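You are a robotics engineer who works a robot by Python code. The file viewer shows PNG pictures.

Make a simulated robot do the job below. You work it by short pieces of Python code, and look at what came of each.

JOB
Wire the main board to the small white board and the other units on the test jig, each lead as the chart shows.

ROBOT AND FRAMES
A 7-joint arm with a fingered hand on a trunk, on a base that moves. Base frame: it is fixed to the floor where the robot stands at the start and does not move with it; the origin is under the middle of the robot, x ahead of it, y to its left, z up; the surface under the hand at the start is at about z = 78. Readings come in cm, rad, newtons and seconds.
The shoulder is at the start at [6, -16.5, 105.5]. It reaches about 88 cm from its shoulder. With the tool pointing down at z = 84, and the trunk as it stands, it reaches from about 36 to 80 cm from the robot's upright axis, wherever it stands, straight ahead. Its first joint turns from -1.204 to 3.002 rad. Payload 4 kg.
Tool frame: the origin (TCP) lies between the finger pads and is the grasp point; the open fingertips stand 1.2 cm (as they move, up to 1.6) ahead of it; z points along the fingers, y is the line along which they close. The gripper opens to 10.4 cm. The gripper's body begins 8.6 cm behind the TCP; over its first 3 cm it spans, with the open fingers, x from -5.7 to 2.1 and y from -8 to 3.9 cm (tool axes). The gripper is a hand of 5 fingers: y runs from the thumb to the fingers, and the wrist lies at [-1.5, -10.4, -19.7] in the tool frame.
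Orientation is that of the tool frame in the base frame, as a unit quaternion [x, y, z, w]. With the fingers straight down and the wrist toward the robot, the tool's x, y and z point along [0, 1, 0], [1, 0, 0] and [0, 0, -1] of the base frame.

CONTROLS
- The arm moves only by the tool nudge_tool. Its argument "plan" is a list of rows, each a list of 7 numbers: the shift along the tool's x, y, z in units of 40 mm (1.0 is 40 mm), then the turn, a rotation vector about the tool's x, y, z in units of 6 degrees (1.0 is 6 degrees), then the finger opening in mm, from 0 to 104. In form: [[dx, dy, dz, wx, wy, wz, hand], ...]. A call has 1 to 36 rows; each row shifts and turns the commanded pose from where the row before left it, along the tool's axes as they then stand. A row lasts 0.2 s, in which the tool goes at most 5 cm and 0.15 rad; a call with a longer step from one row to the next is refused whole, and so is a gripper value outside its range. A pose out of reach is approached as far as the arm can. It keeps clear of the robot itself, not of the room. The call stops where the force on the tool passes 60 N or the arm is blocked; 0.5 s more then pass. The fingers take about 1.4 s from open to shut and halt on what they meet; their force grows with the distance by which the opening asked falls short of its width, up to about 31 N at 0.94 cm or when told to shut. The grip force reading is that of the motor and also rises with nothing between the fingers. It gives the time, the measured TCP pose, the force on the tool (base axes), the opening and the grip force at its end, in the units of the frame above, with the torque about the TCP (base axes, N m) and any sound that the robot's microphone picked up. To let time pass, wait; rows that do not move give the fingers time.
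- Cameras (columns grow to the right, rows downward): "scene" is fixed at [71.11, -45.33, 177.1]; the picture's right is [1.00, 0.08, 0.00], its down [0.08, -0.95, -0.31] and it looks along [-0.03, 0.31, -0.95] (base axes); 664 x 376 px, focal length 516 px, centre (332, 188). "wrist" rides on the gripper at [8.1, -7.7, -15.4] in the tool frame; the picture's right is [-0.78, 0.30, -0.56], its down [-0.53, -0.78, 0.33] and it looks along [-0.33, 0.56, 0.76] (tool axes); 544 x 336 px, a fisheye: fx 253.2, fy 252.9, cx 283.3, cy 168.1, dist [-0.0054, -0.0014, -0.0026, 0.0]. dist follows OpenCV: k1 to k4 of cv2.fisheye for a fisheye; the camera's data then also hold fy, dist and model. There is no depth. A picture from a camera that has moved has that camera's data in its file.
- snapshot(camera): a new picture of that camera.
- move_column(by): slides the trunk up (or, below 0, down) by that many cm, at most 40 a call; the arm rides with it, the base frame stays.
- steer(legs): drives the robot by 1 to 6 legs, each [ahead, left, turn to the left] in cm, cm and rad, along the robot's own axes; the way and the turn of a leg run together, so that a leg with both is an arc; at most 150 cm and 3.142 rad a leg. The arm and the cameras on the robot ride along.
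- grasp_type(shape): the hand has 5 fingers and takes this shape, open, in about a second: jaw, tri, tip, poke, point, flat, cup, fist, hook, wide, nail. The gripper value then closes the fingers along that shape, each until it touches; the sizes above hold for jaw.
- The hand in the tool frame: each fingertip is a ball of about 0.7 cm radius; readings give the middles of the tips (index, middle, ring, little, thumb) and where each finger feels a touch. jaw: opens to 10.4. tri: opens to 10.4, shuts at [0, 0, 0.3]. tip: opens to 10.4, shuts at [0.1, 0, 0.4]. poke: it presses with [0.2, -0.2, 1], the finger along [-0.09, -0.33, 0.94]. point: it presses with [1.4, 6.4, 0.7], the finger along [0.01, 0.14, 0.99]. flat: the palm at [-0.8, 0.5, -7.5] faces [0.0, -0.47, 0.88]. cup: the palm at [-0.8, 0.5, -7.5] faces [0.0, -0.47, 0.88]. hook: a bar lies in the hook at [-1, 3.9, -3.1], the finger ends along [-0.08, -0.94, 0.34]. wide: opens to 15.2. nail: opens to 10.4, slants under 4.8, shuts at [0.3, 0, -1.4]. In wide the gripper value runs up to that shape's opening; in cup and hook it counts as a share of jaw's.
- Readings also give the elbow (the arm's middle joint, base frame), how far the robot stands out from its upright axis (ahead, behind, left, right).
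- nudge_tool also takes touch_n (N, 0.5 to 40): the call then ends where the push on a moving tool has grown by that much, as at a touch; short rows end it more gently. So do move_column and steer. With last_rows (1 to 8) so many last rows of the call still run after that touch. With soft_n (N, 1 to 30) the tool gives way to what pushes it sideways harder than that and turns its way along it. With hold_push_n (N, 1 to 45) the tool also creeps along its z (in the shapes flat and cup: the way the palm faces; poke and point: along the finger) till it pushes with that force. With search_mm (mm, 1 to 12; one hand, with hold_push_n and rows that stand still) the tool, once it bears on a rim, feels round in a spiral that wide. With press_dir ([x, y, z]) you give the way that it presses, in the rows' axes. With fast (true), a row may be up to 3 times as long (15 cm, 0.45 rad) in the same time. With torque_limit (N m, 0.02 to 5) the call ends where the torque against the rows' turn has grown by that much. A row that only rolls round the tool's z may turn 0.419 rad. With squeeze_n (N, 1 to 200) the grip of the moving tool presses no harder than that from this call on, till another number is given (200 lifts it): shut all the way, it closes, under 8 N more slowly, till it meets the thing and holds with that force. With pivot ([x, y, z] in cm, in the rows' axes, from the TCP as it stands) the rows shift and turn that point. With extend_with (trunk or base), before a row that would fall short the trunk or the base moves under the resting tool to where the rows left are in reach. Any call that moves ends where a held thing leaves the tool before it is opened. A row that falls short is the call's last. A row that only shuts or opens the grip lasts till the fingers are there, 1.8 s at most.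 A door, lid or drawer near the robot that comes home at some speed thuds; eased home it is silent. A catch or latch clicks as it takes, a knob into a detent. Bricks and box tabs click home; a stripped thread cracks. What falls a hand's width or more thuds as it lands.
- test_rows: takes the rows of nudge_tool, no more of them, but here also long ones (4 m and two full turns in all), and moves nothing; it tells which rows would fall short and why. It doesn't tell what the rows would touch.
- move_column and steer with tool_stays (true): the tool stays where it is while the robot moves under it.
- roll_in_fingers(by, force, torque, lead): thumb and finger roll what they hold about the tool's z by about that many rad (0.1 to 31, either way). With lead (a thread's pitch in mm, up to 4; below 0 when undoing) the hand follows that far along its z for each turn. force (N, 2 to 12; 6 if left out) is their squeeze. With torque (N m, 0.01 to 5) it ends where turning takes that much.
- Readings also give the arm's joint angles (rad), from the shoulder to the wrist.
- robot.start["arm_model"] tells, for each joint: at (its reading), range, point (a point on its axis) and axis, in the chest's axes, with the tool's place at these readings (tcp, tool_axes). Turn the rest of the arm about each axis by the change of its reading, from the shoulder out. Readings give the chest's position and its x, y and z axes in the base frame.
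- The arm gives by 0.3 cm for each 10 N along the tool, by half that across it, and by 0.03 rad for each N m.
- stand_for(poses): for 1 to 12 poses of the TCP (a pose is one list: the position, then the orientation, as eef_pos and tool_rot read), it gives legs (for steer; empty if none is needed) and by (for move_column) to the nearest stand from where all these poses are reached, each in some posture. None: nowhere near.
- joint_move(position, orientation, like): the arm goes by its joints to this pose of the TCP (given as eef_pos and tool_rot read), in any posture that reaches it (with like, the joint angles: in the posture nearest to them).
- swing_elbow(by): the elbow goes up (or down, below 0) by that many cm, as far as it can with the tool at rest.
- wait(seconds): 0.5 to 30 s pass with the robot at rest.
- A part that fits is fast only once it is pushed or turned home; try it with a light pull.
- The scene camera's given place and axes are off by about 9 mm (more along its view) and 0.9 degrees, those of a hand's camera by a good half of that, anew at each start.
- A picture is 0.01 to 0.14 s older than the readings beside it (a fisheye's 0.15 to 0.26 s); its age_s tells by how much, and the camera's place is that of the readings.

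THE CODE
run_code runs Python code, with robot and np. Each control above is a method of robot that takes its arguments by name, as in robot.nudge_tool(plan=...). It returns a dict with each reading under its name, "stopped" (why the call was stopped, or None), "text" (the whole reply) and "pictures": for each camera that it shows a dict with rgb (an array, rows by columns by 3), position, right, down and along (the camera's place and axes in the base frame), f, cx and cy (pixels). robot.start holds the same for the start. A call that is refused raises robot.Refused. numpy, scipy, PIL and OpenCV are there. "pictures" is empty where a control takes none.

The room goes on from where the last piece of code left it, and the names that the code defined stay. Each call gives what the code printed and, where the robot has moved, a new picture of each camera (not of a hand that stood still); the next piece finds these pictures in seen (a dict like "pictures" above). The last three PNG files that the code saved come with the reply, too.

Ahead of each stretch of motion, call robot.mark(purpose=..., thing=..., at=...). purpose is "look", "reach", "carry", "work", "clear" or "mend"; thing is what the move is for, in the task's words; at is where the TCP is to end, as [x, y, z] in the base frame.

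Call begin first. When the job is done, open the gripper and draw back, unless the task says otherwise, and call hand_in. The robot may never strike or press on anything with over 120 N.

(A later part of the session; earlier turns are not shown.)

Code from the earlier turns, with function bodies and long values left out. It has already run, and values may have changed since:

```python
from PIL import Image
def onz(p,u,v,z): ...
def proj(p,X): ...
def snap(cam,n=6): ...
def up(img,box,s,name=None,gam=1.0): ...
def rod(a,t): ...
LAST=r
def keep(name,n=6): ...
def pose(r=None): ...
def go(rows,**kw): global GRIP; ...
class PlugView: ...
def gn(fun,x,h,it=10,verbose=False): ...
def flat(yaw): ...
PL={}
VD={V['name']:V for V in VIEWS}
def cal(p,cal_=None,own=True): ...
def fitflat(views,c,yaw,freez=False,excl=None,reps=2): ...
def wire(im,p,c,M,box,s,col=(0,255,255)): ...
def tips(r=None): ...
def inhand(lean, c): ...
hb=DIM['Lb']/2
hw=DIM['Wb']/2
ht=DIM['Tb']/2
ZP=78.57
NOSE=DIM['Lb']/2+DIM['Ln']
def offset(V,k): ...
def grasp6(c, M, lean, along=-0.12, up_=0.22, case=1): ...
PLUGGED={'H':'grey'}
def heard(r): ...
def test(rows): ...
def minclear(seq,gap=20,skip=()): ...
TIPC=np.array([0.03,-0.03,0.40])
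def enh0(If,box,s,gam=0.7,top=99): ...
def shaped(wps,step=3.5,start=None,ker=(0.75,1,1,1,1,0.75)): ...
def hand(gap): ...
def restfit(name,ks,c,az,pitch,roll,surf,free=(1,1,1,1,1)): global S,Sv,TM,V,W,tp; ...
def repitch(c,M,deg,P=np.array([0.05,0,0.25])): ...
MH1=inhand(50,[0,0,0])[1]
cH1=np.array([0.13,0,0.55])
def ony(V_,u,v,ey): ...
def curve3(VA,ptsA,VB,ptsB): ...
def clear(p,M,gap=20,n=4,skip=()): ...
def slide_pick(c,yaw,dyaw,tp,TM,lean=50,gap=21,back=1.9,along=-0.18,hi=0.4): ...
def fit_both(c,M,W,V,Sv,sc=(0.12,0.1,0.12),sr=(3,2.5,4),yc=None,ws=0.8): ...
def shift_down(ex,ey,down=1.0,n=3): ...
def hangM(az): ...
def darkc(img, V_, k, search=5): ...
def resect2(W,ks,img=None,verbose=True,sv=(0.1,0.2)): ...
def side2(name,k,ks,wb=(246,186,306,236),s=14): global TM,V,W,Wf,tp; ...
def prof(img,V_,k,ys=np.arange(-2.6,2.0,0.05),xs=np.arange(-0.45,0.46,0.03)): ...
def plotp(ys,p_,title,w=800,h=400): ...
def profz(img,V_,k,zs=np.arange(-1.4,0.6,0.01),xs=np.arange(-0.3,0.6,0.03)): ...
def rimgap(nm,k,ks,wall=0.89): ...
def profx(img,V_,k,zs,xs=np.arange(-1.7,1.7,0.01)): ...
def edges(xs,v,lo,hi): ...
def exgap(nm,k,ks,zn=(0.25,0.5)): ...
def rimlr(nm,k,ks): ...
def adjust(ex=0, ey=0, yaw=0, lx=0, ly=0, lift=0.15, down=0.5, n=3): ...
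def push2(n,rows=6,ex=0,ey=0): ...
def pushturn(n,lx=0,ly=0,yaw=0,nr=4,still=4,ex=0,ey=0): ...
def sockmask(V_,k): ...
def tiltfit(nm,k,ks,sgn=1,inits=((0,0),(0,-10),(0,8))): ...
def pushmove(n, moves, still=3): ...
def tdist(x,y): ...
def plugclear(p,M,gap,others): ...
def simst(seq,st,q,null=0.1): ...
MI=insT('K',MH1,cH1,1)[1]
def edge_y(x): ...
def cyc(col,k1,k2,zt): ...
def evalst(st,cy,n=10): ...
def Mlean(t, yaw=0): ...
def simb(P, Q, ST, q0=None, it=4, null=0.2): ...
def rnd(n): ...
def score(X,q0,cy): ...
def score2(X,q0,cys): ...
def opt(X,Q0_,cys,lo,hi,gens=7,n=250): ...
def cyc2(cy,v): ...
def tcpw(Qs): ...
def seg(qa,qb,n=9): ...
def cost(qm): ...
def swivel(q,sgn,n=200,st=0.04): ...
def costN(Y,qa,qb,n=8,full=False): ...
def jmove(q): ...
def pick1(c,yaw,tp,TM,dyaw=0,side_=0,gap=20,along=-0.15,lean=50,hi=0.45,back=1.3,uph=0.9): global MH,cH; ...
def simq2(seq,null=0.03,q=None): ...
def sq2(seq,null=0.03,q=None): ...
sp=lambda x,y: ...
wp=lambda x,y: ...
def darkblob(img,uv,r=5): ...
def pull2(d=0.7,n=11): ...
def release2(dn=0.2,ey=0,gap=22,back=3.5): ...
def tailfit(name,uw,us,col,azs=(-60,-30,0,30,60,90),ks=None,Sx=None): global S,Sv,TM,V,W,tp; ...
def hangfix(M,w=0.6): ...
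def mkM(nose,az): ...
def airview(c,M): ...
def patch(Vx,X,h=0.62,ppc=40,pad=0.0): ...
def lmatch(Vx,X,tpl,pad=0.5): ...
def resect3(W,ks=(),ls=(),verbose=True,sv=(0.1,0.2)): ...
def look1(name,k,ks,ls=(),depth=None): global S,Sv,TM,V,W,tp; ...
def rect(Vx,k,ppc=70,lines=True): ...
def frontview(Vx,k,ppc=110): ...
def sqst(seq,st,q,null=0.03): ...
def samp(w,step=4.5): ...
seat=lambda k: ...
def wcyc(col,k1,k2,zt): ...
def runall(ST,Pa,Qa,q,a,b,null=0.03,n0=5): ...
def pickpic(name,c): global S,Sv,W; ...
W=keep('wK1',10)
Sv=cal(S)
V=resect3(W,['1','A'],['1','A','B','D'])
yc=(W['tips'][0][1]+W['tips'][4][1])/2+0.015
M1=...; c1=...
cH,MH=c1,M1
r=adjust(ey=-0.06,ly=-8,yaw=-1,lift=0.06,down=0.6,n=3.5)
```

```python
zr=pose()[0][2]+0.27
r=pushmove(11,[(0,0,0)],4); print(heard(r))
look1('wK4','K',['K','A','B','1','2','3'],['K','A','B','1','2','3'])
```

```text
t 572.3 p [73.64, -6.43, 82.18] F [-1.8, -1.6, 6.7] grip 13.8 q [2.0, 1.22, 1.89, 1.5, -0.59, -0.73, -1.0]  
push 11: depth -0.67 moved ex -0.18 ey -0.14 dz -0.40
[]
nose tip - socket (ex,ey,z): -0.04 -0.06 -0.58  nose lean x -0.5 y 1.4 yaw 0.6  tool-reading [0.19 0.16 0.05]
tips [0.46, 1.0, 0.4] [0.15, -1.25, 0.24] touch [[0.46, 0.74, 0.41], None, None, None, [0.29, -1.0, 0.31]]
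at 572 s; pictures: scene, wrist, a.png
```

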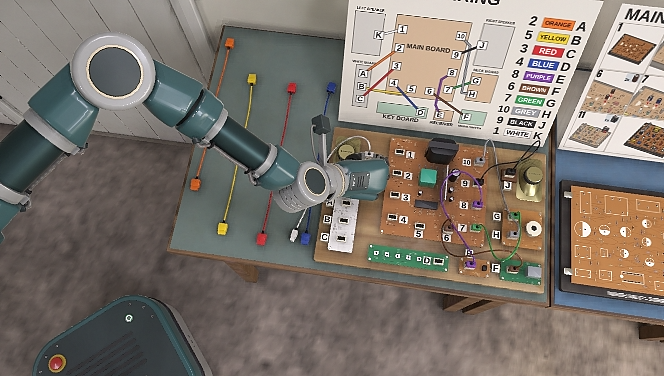

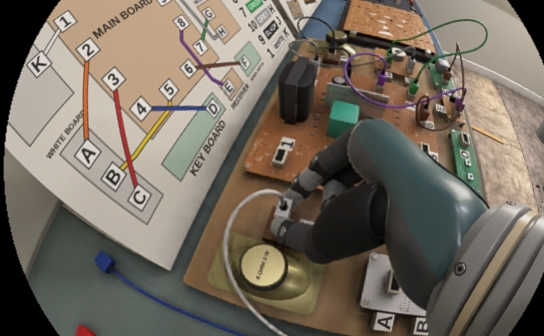

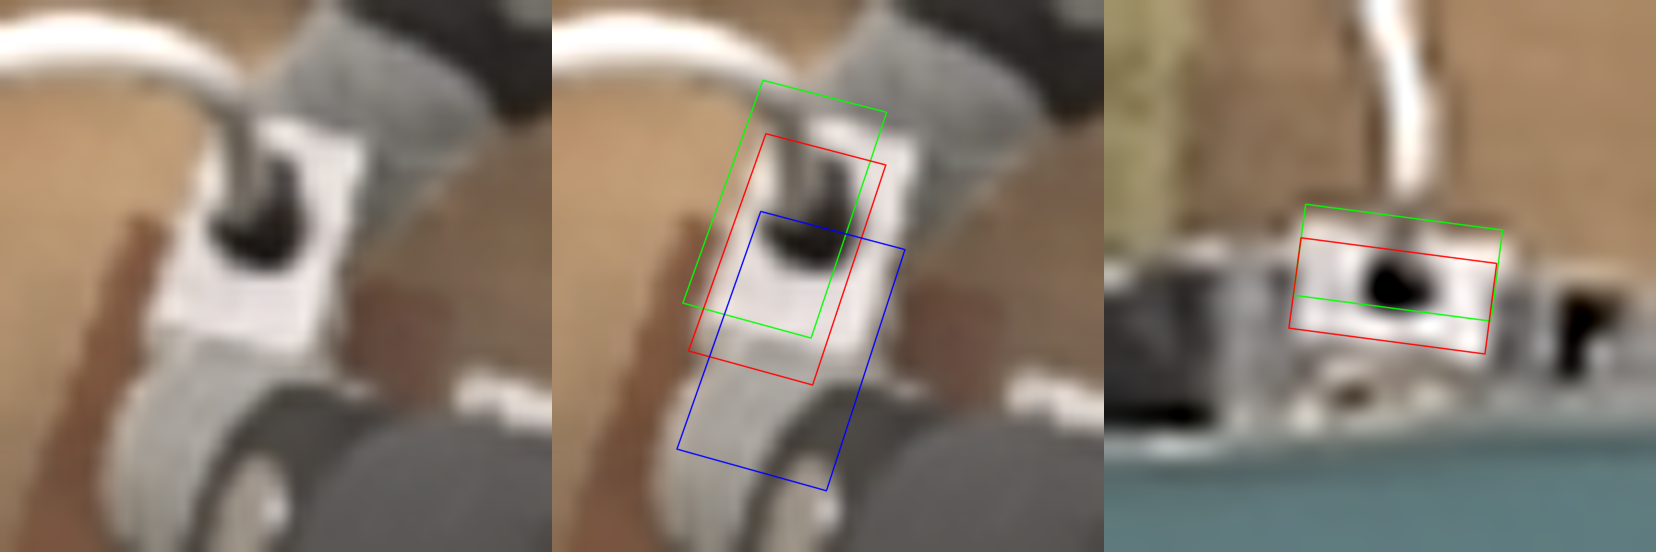

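```python
r=pushmove(12,[(0.02,0.04,0),(0.04,0.08,0)],4); print(heard(r))
look1('wK5','K',['K','A','B','1','2','3'],['K','A','B','1','2','3'])
```

```text
t 573.6 p [73.82, -6.39, 82.02] F [-2.6, -4.2, 11.8] grip 13.4 q [2.0, 1.23, 1.9, 1.49, -0.59, -0.72, -1.0]  
push 12: depth -0.83 moved ex 0.18 ey 0.05 dz -0.16
[]
nose tip - socket (ex,ey,z): 0.02 -0.09 -0.85  nose lean x -0.5 y 1.2 yaw 0.5  tool-reading [ 0.07  0.09 -0.06]
tips [0.52, 0.9, 0.43] [0.28, -1.36, 0.32] touch [[0.54, 0.64, 0.43], None, None, None, [0.35, -1.01, 0.17]]
at 574 s; pictures: scene, wrist, a.png
```

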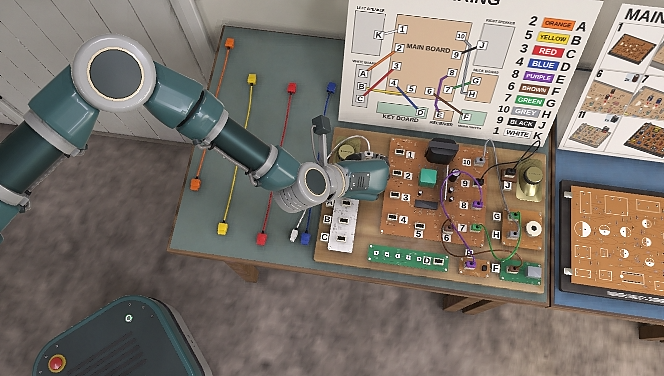

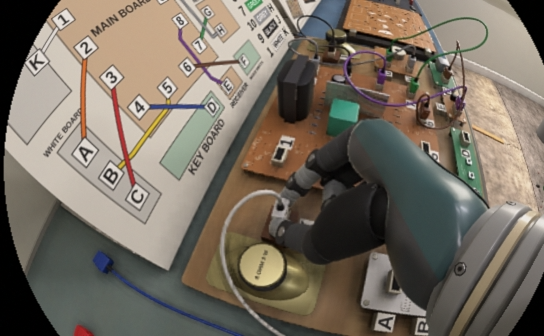

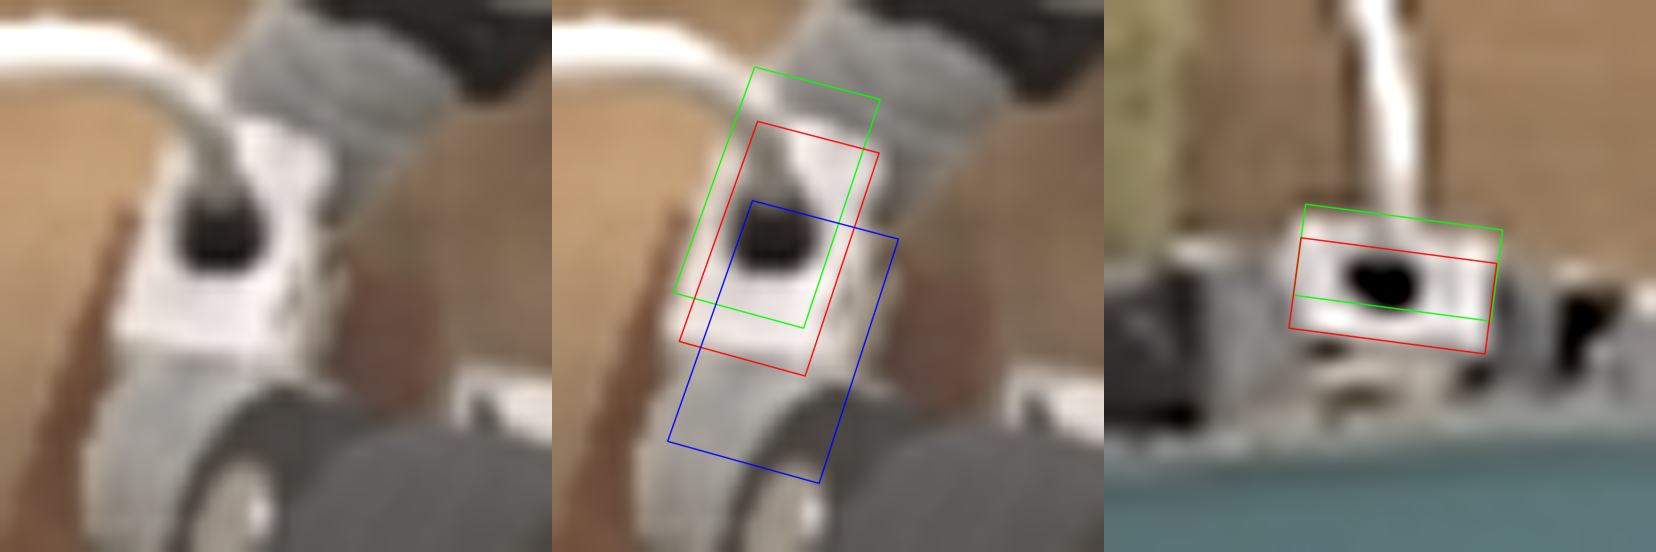

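```python
r=pushmove(12,[(-0.03,-0.07,0),(-0.06,-0.14,0),(-0.08,-0.2,0)],3); print(heard(r))
look1('wK6','K',['K','A','B','1','2','3'],['K','A','B','1','2','3'])
```

```text
t 575.1 p [73.9, -6.5, 81.65] F [0.4, -1.8, 9.8] grip 13.9 q [2.0, 1.24, 1.91, 1.49, -0.58, -0.72, -1.02] ['heard: snap'] 
push 12: depth -1.20 moved ex 0.09 ey -0.11 dz -0.37
['heard: snap']
nose tip - socket (ex,ey,z): 0.02 -0.19 -1.16  nose lean x -0.6 y 1.3 yaw 0.6  tool-reading [-0.01  0.09 -0.01]
tips [0.52, 0.9, 0.43] [0.28, -1.36, 0.32] touch [[0.53, 0.62, 0.42], None, None, None, [0.28, -1.0, 0.3]]
at 575 s; pictures: scene, wrist, a.png
```

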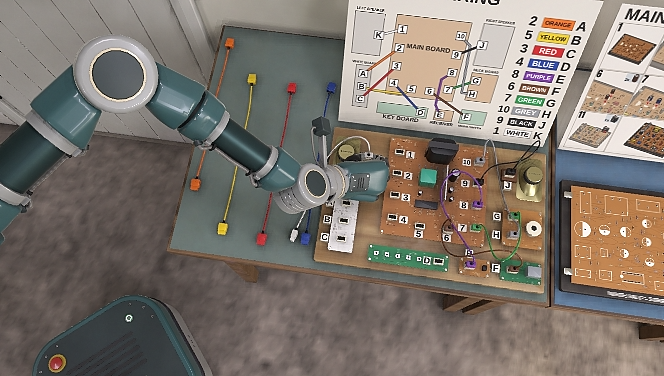

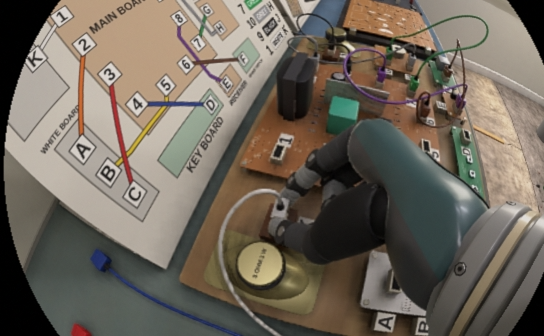

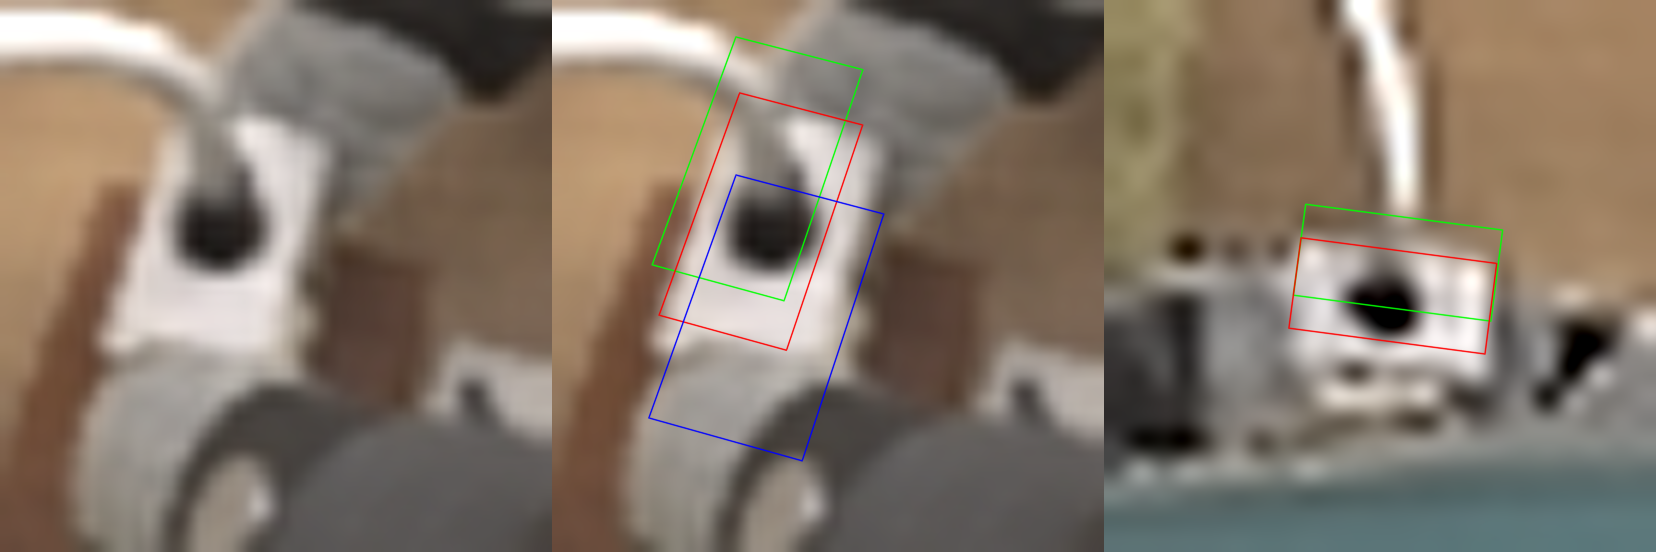

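```python
r=pushmove(11.5,[(0,0,0)],2); print(heard(r))
r=pull2(0.75,14); tips()
look1('wK7','K',['K','A','B','1','2','3'],['K','A','B','1','2','3'],depth=0.9)
```

```text
t 575.8 p [73.87, -6.53, 81.61] F [0.3, -1.5, 10.9] grip 13.4 q [2.0, 1.24, 1.91, 1.49, -0.57, -0.72, -1.02]  
push 11.5: depth -1.24 moved ex -0.03 ey -0.03 dz -0.04
[]
t 577.8 p [73.69, -6.45, 81.96] F [-1.3, 0.6, 1.6] grip 6.2 q [2.0, 1.22, 1.89, 1.5, -0.58, -0.73, -1.0]  
rose 0.35 ['mean force: [-0.83, 1.11, 0.9]']
tips [0.06, 1.13, 0.51] [0.27, -1.43, 0.23] touch [[0.14, 0.65, 0.52], None, None, None, [0.12, -0.89, 0.3]]
nose tip - socket (ex,ey,z): -0.05 -0.03 -0.93  nose lean x -0.6 y 1.2 yaw 0.7  tool-reading [ 0.14  0.21 -0.09]
tips [0.06, 1.13, 0.51] [0.27, -1.43, 0.23] touch [[0.14, 0.65, 0.52], None, None, None, [0.12, -0.89, 0.3]]
at 578 s; pictures: scene, wrist, a.png
```

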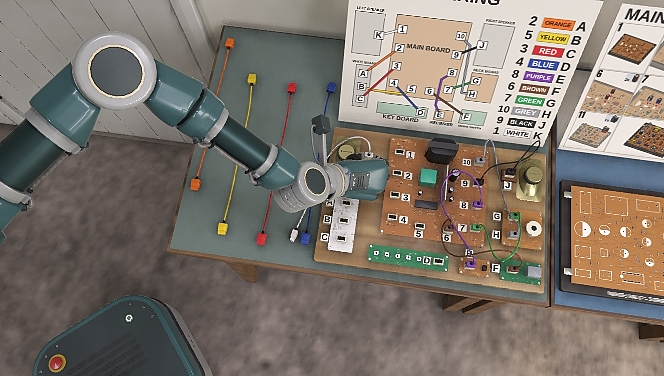

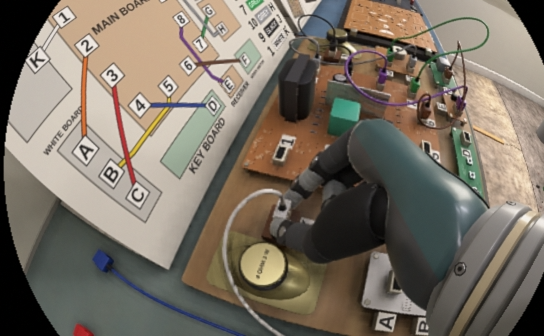

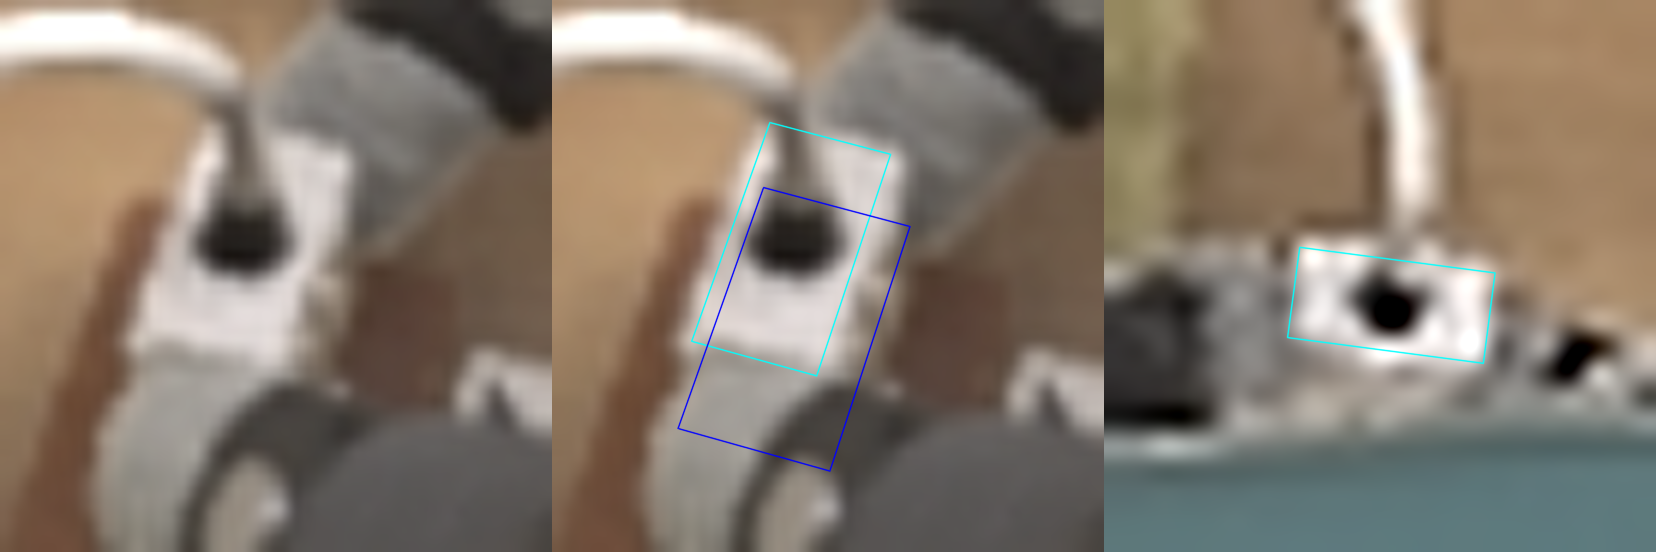

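```python
r=pull2(0.45,4); tips()
look1('wK8','K',['K','A','B','1','2','3'],['K','A','B','1','2','3'],depth=0.9)
print(PLUGGED); print(PL)
```

```text
t 579.3 p [73.77, -6.21, 81.94] F [-0.1, 1.2, -2.9] grip 11.5 q [2.0, 1.22, 1.89, 1.5, -0.59, -0.73, -1.0]  STOP stopped in row 5: the force on the tool changed by as much a
rose -0.02 []
tips [0.16, 1.07, 0.43] [0.13, -1.37, 0.33] touch [[0.17, 0.67, 0.42], None, None, None, [0.09, -0.92, 0.32]]
nose tip - socket (ex,ey,z): -0.07 0.02 -0.81  nose lean x -0.7 y 1.1 yaw 0.6  tool-reading [0.04 0.03 0.05]
tips [0.16, 1.07, 0.43] [0.13, -1.37, 0.33] touch [[0.17, 0.67, 0.42], None, None, None, [0.09, -0.92, 0.32]]
{'H': 'grey', '10': 'grey', '9': 'black', 'J': 'black', '8': 'purple', 'E': 'purple', 'G': 'green', '7': 'green', '6': 'brown', 'F': 'brown'}
{'orange_f': {'c': array([41.75, 19.28, 78.57]), 'yaw': np.float64(1.516636971140668)}, 'orange_n': {'c': array([ 39.85, -13.11,  78.57]), 'yaw': np.float64(-1.6037269706364174)}, 'grey_f': {'c': array([44.14, 11.55, 78.57]), 'yaw': np.float64(1.5132004614790837)}, 'grey_n': {'c': array([ 40.87, -20.65,  78.79]), 'yaw': np.float64(-1.6283921921107094)}, 'purple_f': {'c': array([46.34, 17.52, 78.57]), 'yaw': np.float64(1.5132004614790837)}, 'purple_n': {'c': array([ 44.55, -14.84,  78.57]), 'yaw': np.float64(-1.6283921921107094)}, 'yellow_f': {'c': array([47.91, 10.76, 78.57]), 'yaw': np.float64(1.6149270179359003)}, 'yellow_n': {'c': array([ 46.65, -21.6 ,  78.57]), 'yaw': np.float64(-1.6150015746732085)}, 'black_f': {'c': array([51.2 ,  9.84, 78.57]), 'yaw': np.float64(1.5132004614790837)}, 'black_n': {'c': array([ 49.36, -22.65,  78.79]), 'yaw': np.float64(-1.6283921921107094)}, 'brown_f': {'c': array([54.28, 11.06, 78.57]), 'yaw': np.float64(1.3945727620625972)}, 'brown_n':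 {'c': array([ 52.1 , -21.33,  78.57]), 'yaw': np.float64(-1.5971645034525013)}, 'red_f': {'c': array([56.66,  9.52, 78.57]), 'yaw': np.float64(1.4810889338146984)}, 'red_n': {'c': array([ 54.71, -22.92,  78.57]), 'yaw': np.float64(-1.6005707652795669)}, 'white_f': {'c': array([58.54, 10.05, 78.57]), 'yaw': np.float64(1.641313518442655)}, 'white_n': {'c': array([ 57.43, -22.36,  78.57]), 'yaw': np.float64(-1.6484177983643578)}, 'green_f': {'c': array([62.  ,  9.23, 78.57]), 'yaw': np.float64(1.5132004614790837)}, 'green_n': {'c': array([ 60.13, -23.34,  78.57]), 'yaw': np.float64(-1.6283921921107094)}, 'blue_f': {'c': array([64.89, 10.18, 78.57]), 'yaw': np.float64(1.376674895609715)}, 'blue_n': {'c': array([ 62.87, -22.28,  78.57]), 'yaw': np.float64(-1.6175479432535929)}}
at 579 s; pictures: scene, wrist, a.png
```

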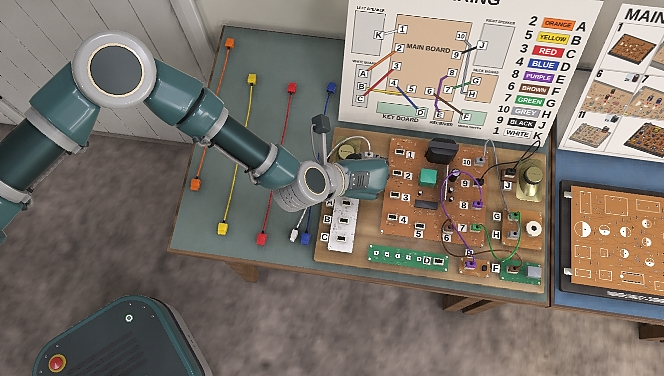

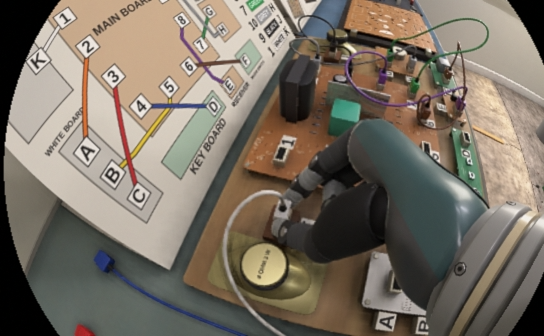

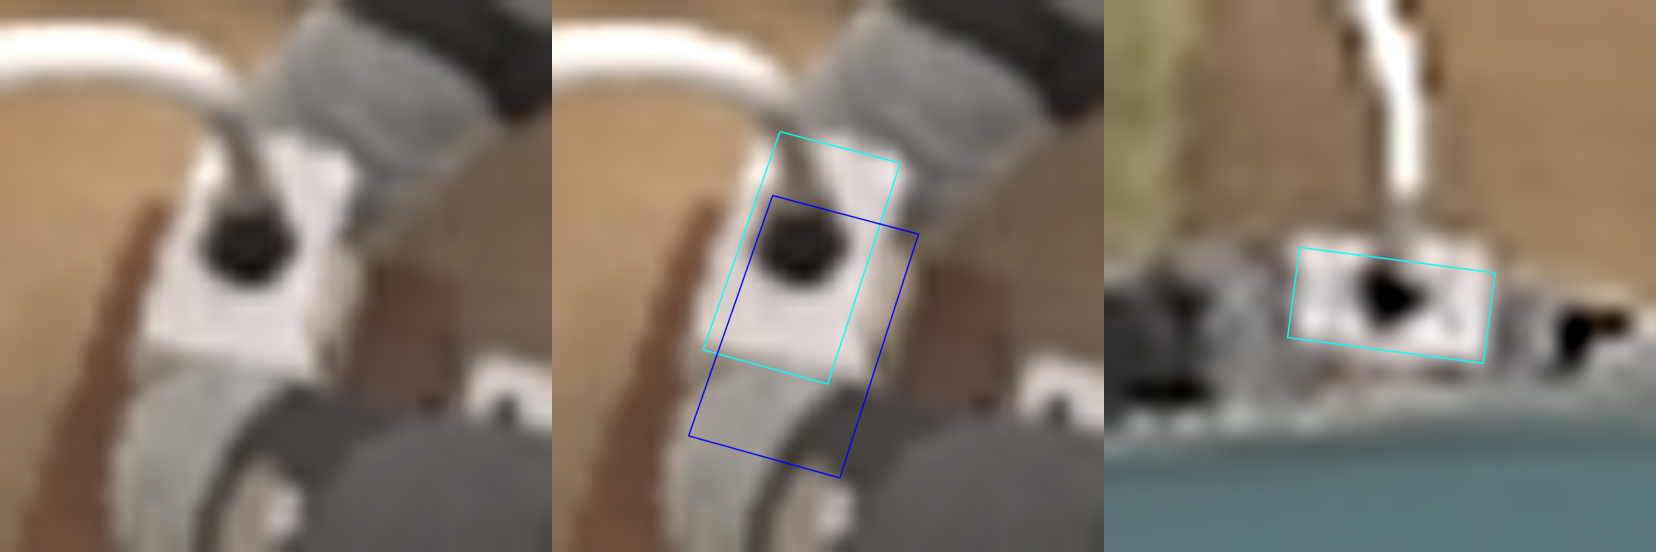

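```python
PLUGGED['K']='white'
S=snap('scene',12); Sv=cal(S)
c,yaw,e=fitflat([Sv],[59.7,-21,ZP],np.radians(240),reps=3); print('white',c,np.degrees(yaw),e); cw,yw=c,yaw
for k in('red_n','blue_n'):
    c,yaw,e=fitflat([Sv],PL[k]['c'],PL[k]['yaw'],reps=3); print(k,c,np.degrees(yaw),e); PL[k]=dict(c=c,yaw=yaw)
bx=(245,200,335,260); b=up(S['rgb'],bx,12,None,0.8).copy(); b2=b.copy()
wire(b2,Sv,cw,flat(yw),bx,12)
for k in('red_n','blue_n'): wire(b2,Sv,PL[k]['c'],flat(PL[k]['yaw']),bx,12)
Image.fromarray(np.vstack([b,b2])).save('a.png')
Image.fromarray(up(S['rgb'],(230,70,420,270),6,None,0.85)).save('b.png')
```

```text
white [ 59.85 -21.18  78.57] 245.87766211832263 24.492177789587398
red_n [ 54.46 -23.08  78.57] -93.75017951714729 7.818397955484686
blue_n [ 62.9  -22.31  78.57] -94.06609171678376 9.097153206186034
at 579 s; pictures: a.png, b.png
```

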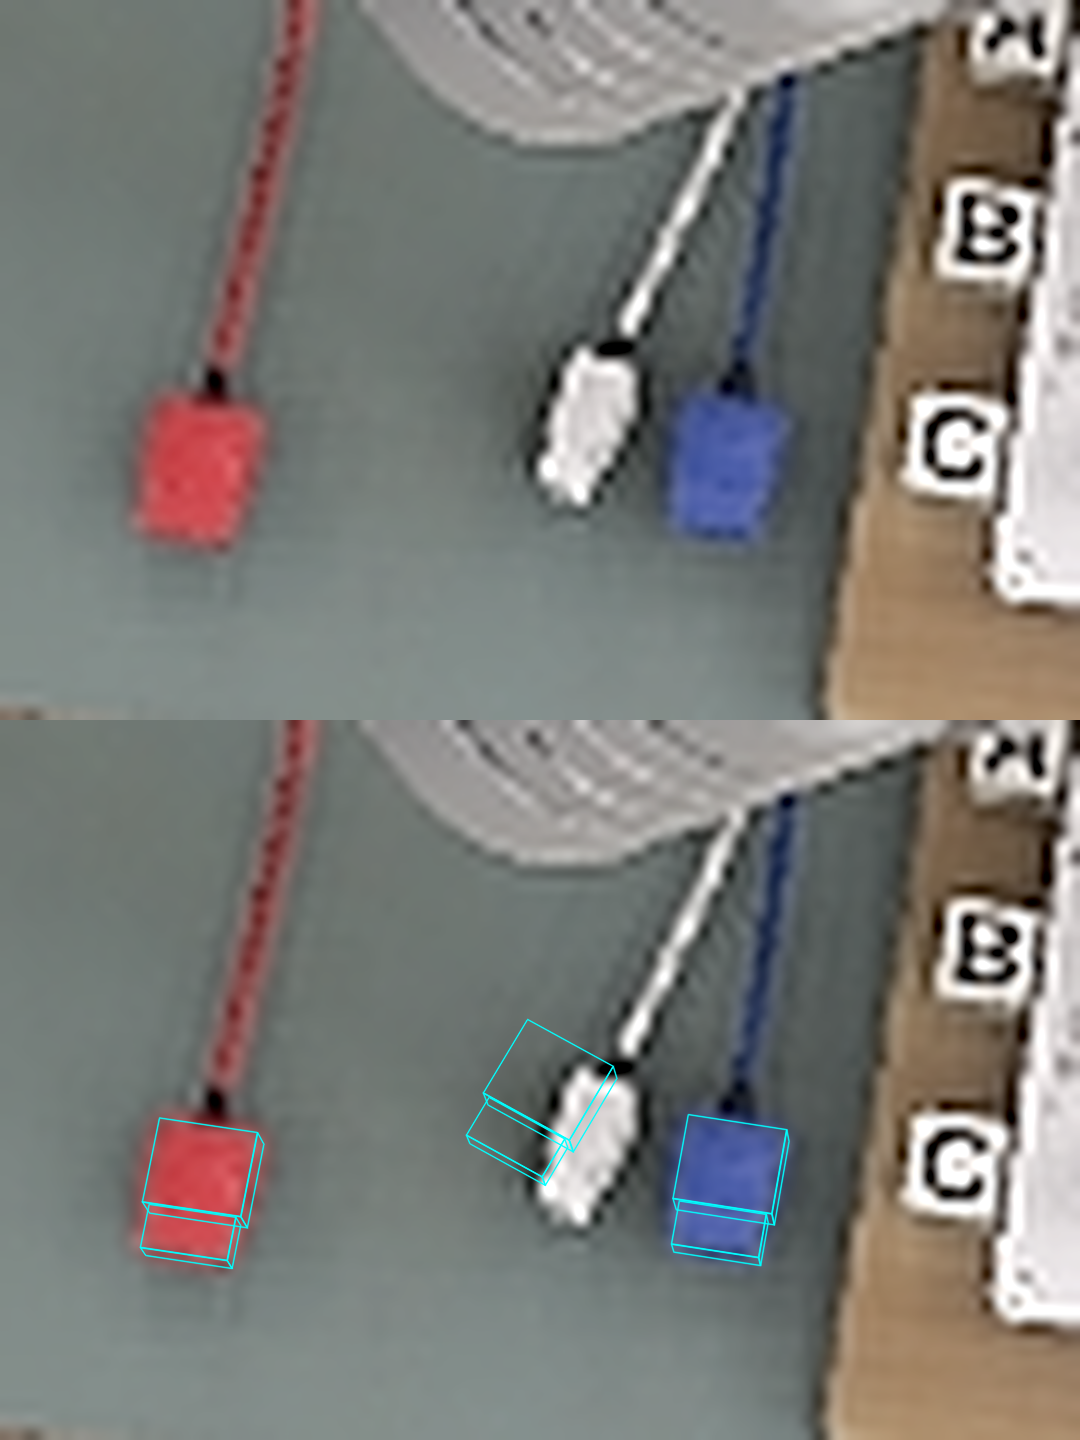

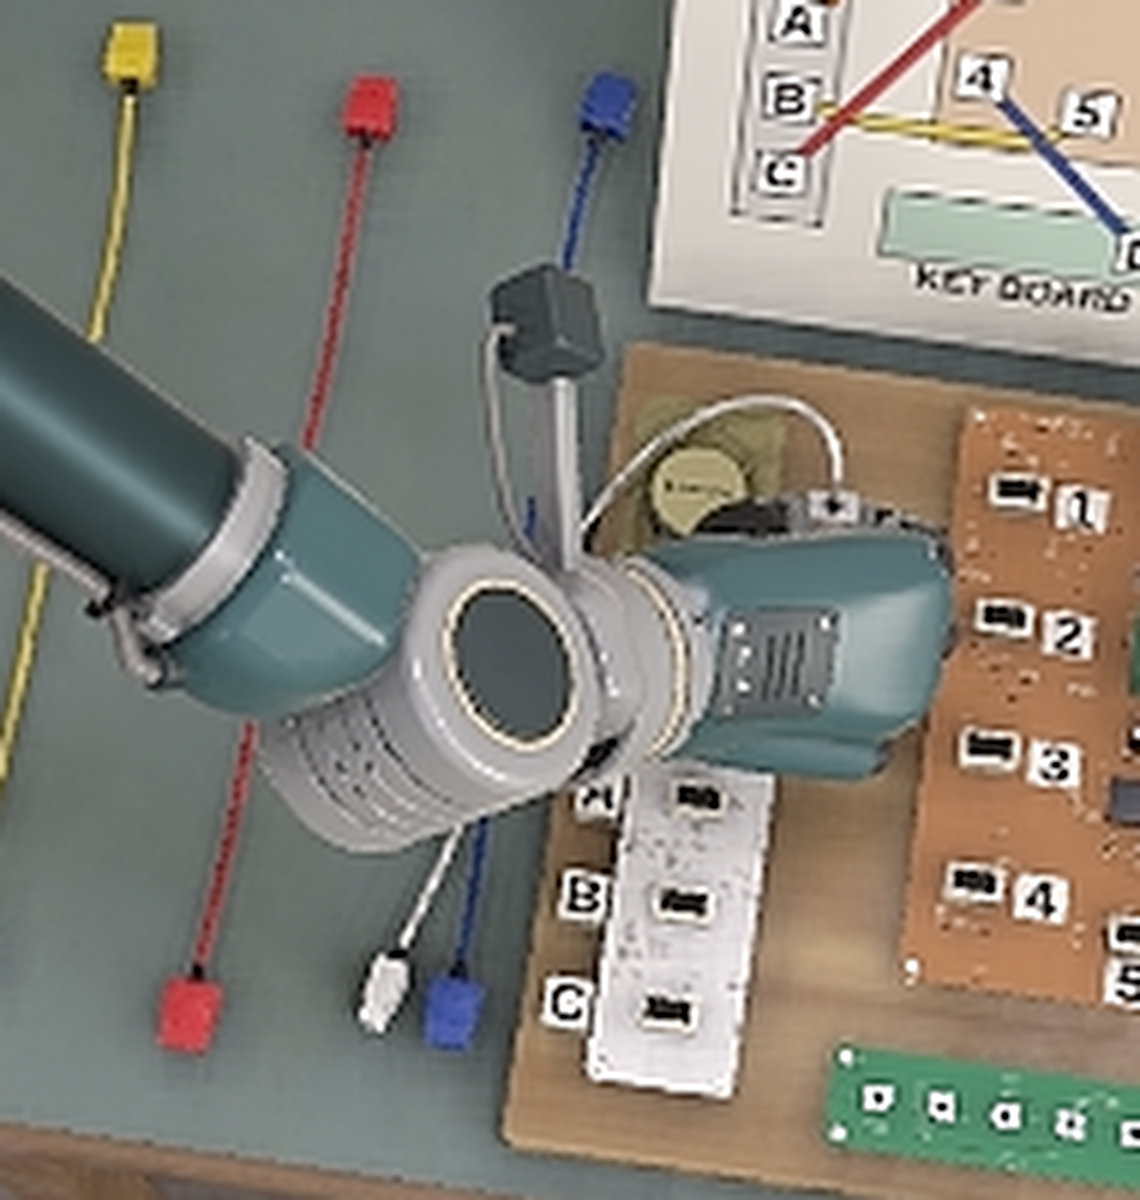

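```python
print(hb,hw,ht,NOSE,TIPC,MH1,cH1); print(MI)
Image.fromarray(enh0(S['rgb'],(280,222,316,250),32,0.9)).save('a.png')
```

```text
0.695 0.8 0.4 1.4049999999999998 [ 0.03 -0.03  0.4 ] [[-0.64  0.   -0.77]
 [ 0.    1.    0.  ]
 [ 0.77  0.   -0.64]] [0.13 0.   0.55]
[[ 0.04  1.    0.04]
 [ 0.76 -0.06  0.64]
 [ 0.64  0.   -0.77]]
at 579 s; pictures: a.png
```

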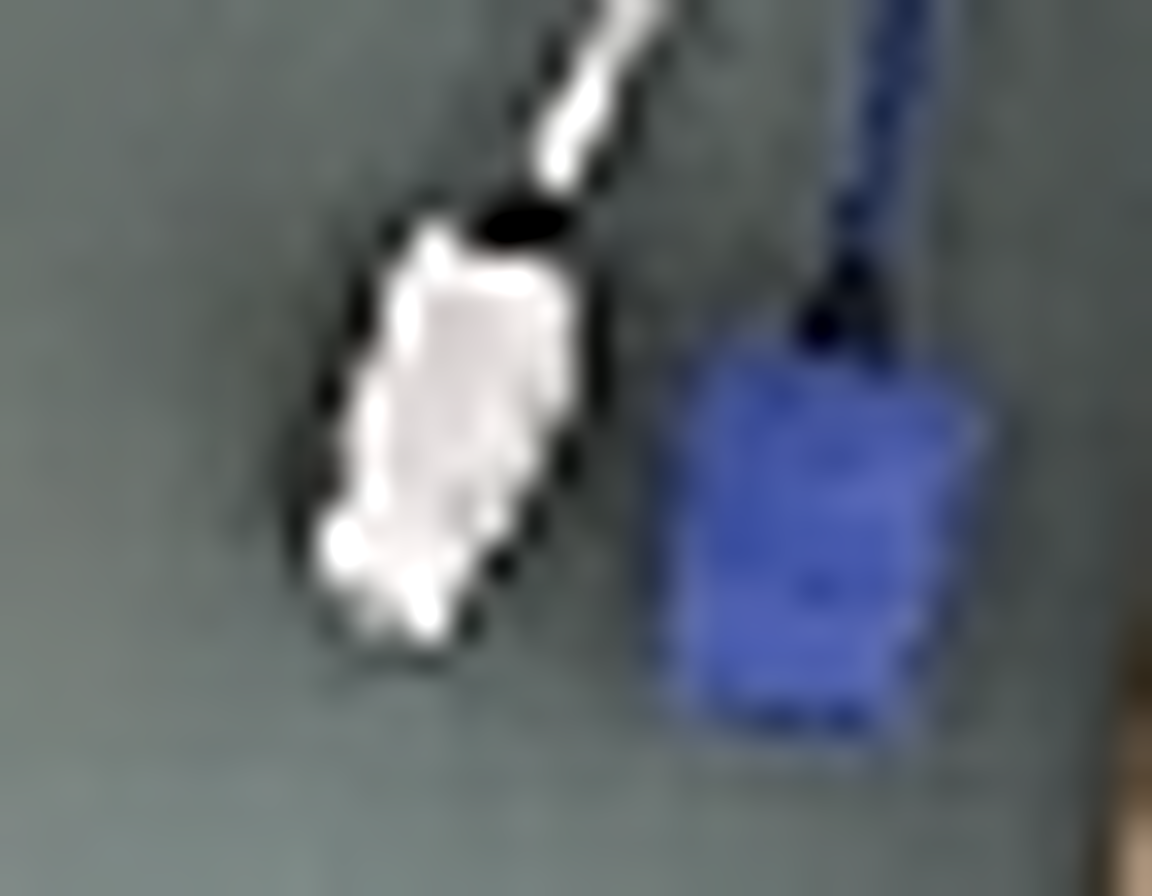

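```python
def rolled(yaw,roll): return flat(yaw)@rod(np.array([1.,0,0]),roll)
def zrest(roll): return 78.17+abs(np.sin(roll))*hw+abs(np.cos(roll))*ht
def fitroll(views,c,yaw,roll,excl=None,reps=3):
    c=np.array(c,float)
    for rep in range(reps):
        c[2]=zrest(roll); pvs=[PlugView(V,c,rolled(yaw,roll),0.7 if V.get('model') else 0.5,excl=(excl[i] if excl else None)) for i,V in enumerate(views)]
        fun=lambda x:np.concatenate([pv.res(np.r_[c[:2]+x[:2],zrest(roll+x[3])],rolled(yaw+x[2],roll+x[3])) for pv in pvs])
        x,e=gn(fun,[0]*4,[.04,.04,.04,.04],8); c[:2]+=x[:2]; yaw+=x[2]; roll+=x[3]
    c[2]=zrest(roll); return c,yaw,roll,e
X=onz(Sv,280+455/32-0.5,222+420/32-0.5,78.95); print(X); res=[]
for r0 in(45,70,90,110,135):
    c,yaw,roll,e=fitroll([Sv],X,np.radians(250),np.radians(r0)); print(r0,c,np.degrees([yaw,roll]),e); res.append((e,c,yaw,roll))
e,cw,yw,rw=min(res,key=lambda t:t[0])
bx=(280,222,316,250); b=enh0(S['rgb'],bx,32,0.9); wire(b,Sv,cw,rolled(yw,rw),bx,32); Image.fromarray(b).save('a.png')
print(list(VD.keys())[-14:])
```

```text
[ 60.63 -22.13  78.95]
45 [ 60.69 -21.9   79.06] [254.87  71.7 ] 19.870409211460466
70 [ 60.68 -21.91  79.06] [254.85  71.64] 19.96516106056715
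90 [ 60.67 -21.87  78.98] [254.38  92.1 ] 19.171654519398732
110 [ 60.67 -21.87  78.98] [254.2   91.89] 19.19450971218667
135 [ 60.39 -21.79  79.06] [260.26 123.96] 18.370966277790505
['b11', 'bF2', 'bF3', 'bF4', 'bF5', 'bF6', 'wK1', 'wK2', 'wK3', 'wK4', 'wK5', 'wK6', 'wK7', 'wK8']
at 579 s; pictures: a.png
```

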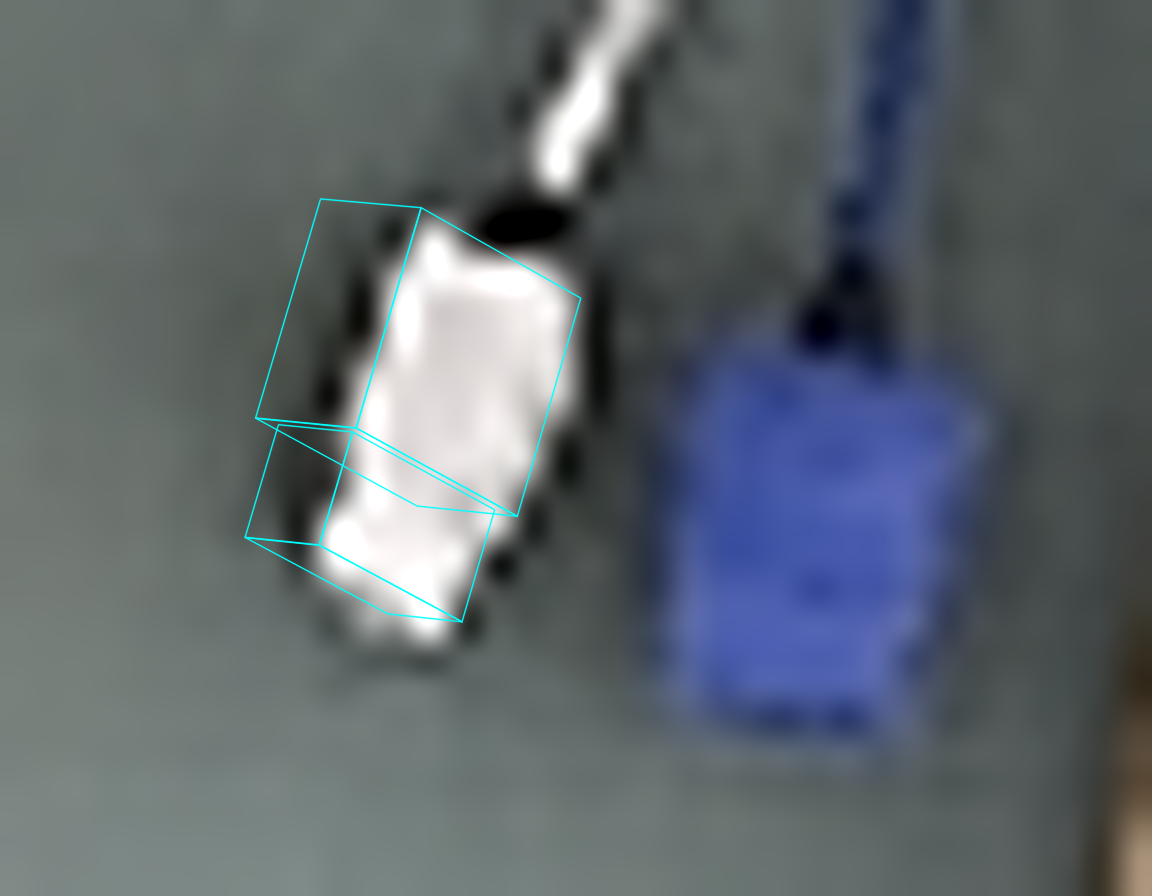

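```python
cw=np.array([60.65,-21.87,78.97]); yw=np.radians(254)
ph,Mh=grasp6(np.array([60.2,-21.8,ZP]),flat(np.radians(260)),50,-3.2,4.5,1)
rows0,st,wb=release2(0.15,0,19,3.0)
p0,M0=pose()
wps=wb+[((70.5,-13.5,88),Mlean(0.8),20),((63.5,-17.5,87),Mlean(0.3,-5),24),(ph,Mh,26)]
rows1,seq=shaped(wps,step=3.2,start=st)
print(len(rows1),minclear(seq[3:],20,skip=('PK','bK','K')),[clear(P,N,20,2,('PK','bK','K')) for P,N,g in seq[:4]]); print(sq2(seq)); print(test(rows0+rows1),ph)
```

```text
21 (2.49, 'spkL', 'nail', 0) [[(0.11, 'spkL', 'thb'), (0.43, 'SK', 'idxtip')], [(0.28, 'spkL', 'thbtip'), (0.93, 'SK', 'idxtip')], [(0.87, 'spkL', 'nail'), (1.81, 'coneL', 'nail')], [(2.49, 'spkL', 'nail'), (2.93, 'coneL', 'nail')]]
n 21 min 0.59 at 18 [ 1.19  0.65  1.94  1.46 -2.28 -1.01  0.32] end 0.60 [ 1.13  0.64  1.94  1.43 -2.26 -1.06  0.32] err 0.00 min|q6| 0.46 elbow z 102
[(array([ 2.  ,  1.21,  1.89,  1.51, -0.59, -0.72, -1.01]), np.float64(5.1595528339488284e-14), np.float64(0.6785949556120678)), (array([ 2.01,  1.2 ,  1.86,  1.54, -0.61, -0.74, -0.99]), np.float64(3.428654313335518e-14), np.float64(0.7079664160840486)), (array([ 2.01,  1.17,  1.82,  1.58, -0.64, -0.75, -0.96]), np.float64(6.301932599617714e-14), np.float64(0.7483938476802308)), (array([ 2.01,  1.13,  1.77,  1.64, -0.69, -0.76, -0.93]), np.float64(2.5782149862779535e-14), np.float64(0.7939794192084242)), (array([ 2.01,  1.08,  1.73,  1.69, -0.77, -0.75, -0.9 ]), np.float64(9.20252091560424e-15), np.float64(0.8220341192802503)), (array([ 2.01,  1.03,  1.69,  1.74, -0.86, -0.73, -0.86]), np.float64(3.347644025436957e-14), np.float64(0.7732653583943174)), (array([ 2.  ,  0.99,  1.67,  1.77, -0.97, -0.68, -0.81]), np.float64(3.5063399088853845e-14), np.float64(0.7398870234202684)), (array([ 2.  ,  0.94,  1.66,  1.79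, -1.1 , -0.61, -0.74]), np.float64(5.2090204335561376e-14), np.float64(0.7230290488780347)), (array([ 2.  ,  0.91,  1.67,  1.79, -1.26, -0.53, -0.64]), np.float64(3.3820815950581644e-14), np.float64(0.7213977877595368)), (array([ 1.99,  0.88,  1.69,  1.78, -1.47, -0.47, -0.48]), np.float64(3.767537753082698e-14), np.float64(0.7292822267530621)), (array([ 1.93,  0.84,  1.73,  1.77, -1.68, -0.46, -0.28]), np.float64(5.5198172816572385e-14), np.float64(0.7426115405938849)), (array([ 1.82,  0.81,  1.77,  1.75, -1.85, -0.51, -0.11]), np.float64(5.688352064454298e-14), np.float64(0.762621643871662)), (array([ 1.7 ,  0.77,  1.8 ,  1.72, -1.97, -0.58,  0.02]), np.float64(2.2494887406300308e-14), np.float64(0.7625973998994164)), (array([ 1.58,  0.74,  1.84,  1.69, -2.06, -0.66,  0.12]), np.float64(1.7175324401427786e-14), np.float64(0.7304933903287327)), (array([ 1.48,  0.72,  1.86,  1.64, -2.13, -0.74,  0.19]), np.float64(2.9271830568633776e-14), np.float64(0.701342328844893)), (array([ 1.39,  0.69,  1.89,  1.59, -2.2 , -0.82,  0.25]), np.float64(6.167280416425744e-14), np.float64(0.6668588871997283)), (array([ 1.3 ,  0.67,  1.91,  1.54, -2.24, -0.9 ,  0.29]), np.float64(2.6541046460214044e-14), np.float64(0.6230165131480097)), (array([ 1.24,  0.66,  1.93,  1.49, -2.27, -0.96,  0.31]), np.float64(5.891871157764595e-14), np.float64(0.5969266788612475)), (array([ 1.19,  0.65,  1.94,  1.46, -2.28, -1.01,  0.32]), np.float64(3.473808338077684e-14), np.float64(0.5852929451977045)), (array([ 1.15,  0.64,  1.94,  1.44, -2.28, -1.04,  0.32]), np.float64(2.853491945588586e-14), np.float64(0.5861284407681682)), (array([ 1.13,  0.64,  1.94,  1.43, -2.26, -1.06,  0.32]), np.float64(3.317674585941553e-14), np.float64(0.5977967403963751))]
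True [ 60.84 -18.37  83.35]
at 579 s; pictures: scene, wrist
```

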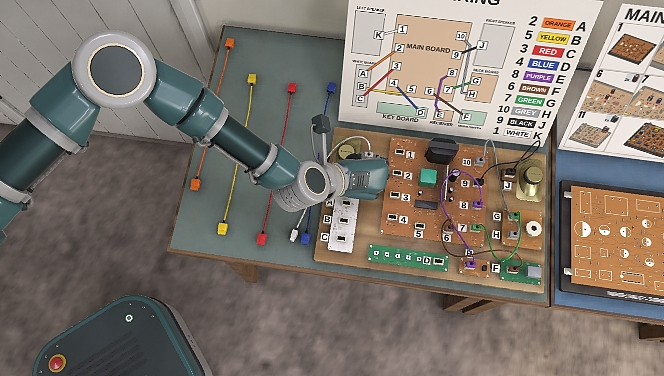

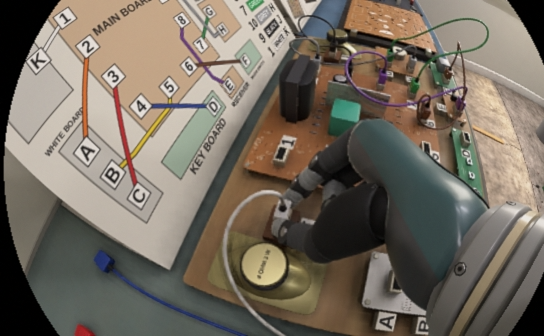

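```python
robot.mark(purpose='clear',thing='white plug in K',at=[72,-10,85.5])
r=go(rows0)
robot.mark(purpose='reach',thing='free plug of the white lead',at=[float(v) for v in ph])
r=go(shaped(wps,step=3.2)[0])
W=keep('wt1',8); S=snap('scene',8); Sv=cal(S); V=cal(W,own=False)
u,v=proj(V,cw).astype(int); print(u,v); Image.fromarray(enh0(W['rgb'],(u-50,v-40,u+50,v+40),10,0.8)).save('a.png'); tips()
```

```text
t 581.0 p [73.73, -6.29, 81.93] F [0.8, -0.7, 1.4] grip 0.0 q [2.0, 1.22, 1.89, 1.5, -0.59, -0.73, -1.0]  
t 585.5 p [60.81, -18.27, 83.42] F [-0.6, -0.1, 0.1] grip 0.0 q [1.21, 0.66, 1.97, 1.44, -2.37, -1.0, 0.36]  
246 212
tips [-0.11, 2.03, 0.42] [-0.02, -2.11, 0.37] touch None
at 586 s; pictures: scene, wrist, a.png
```

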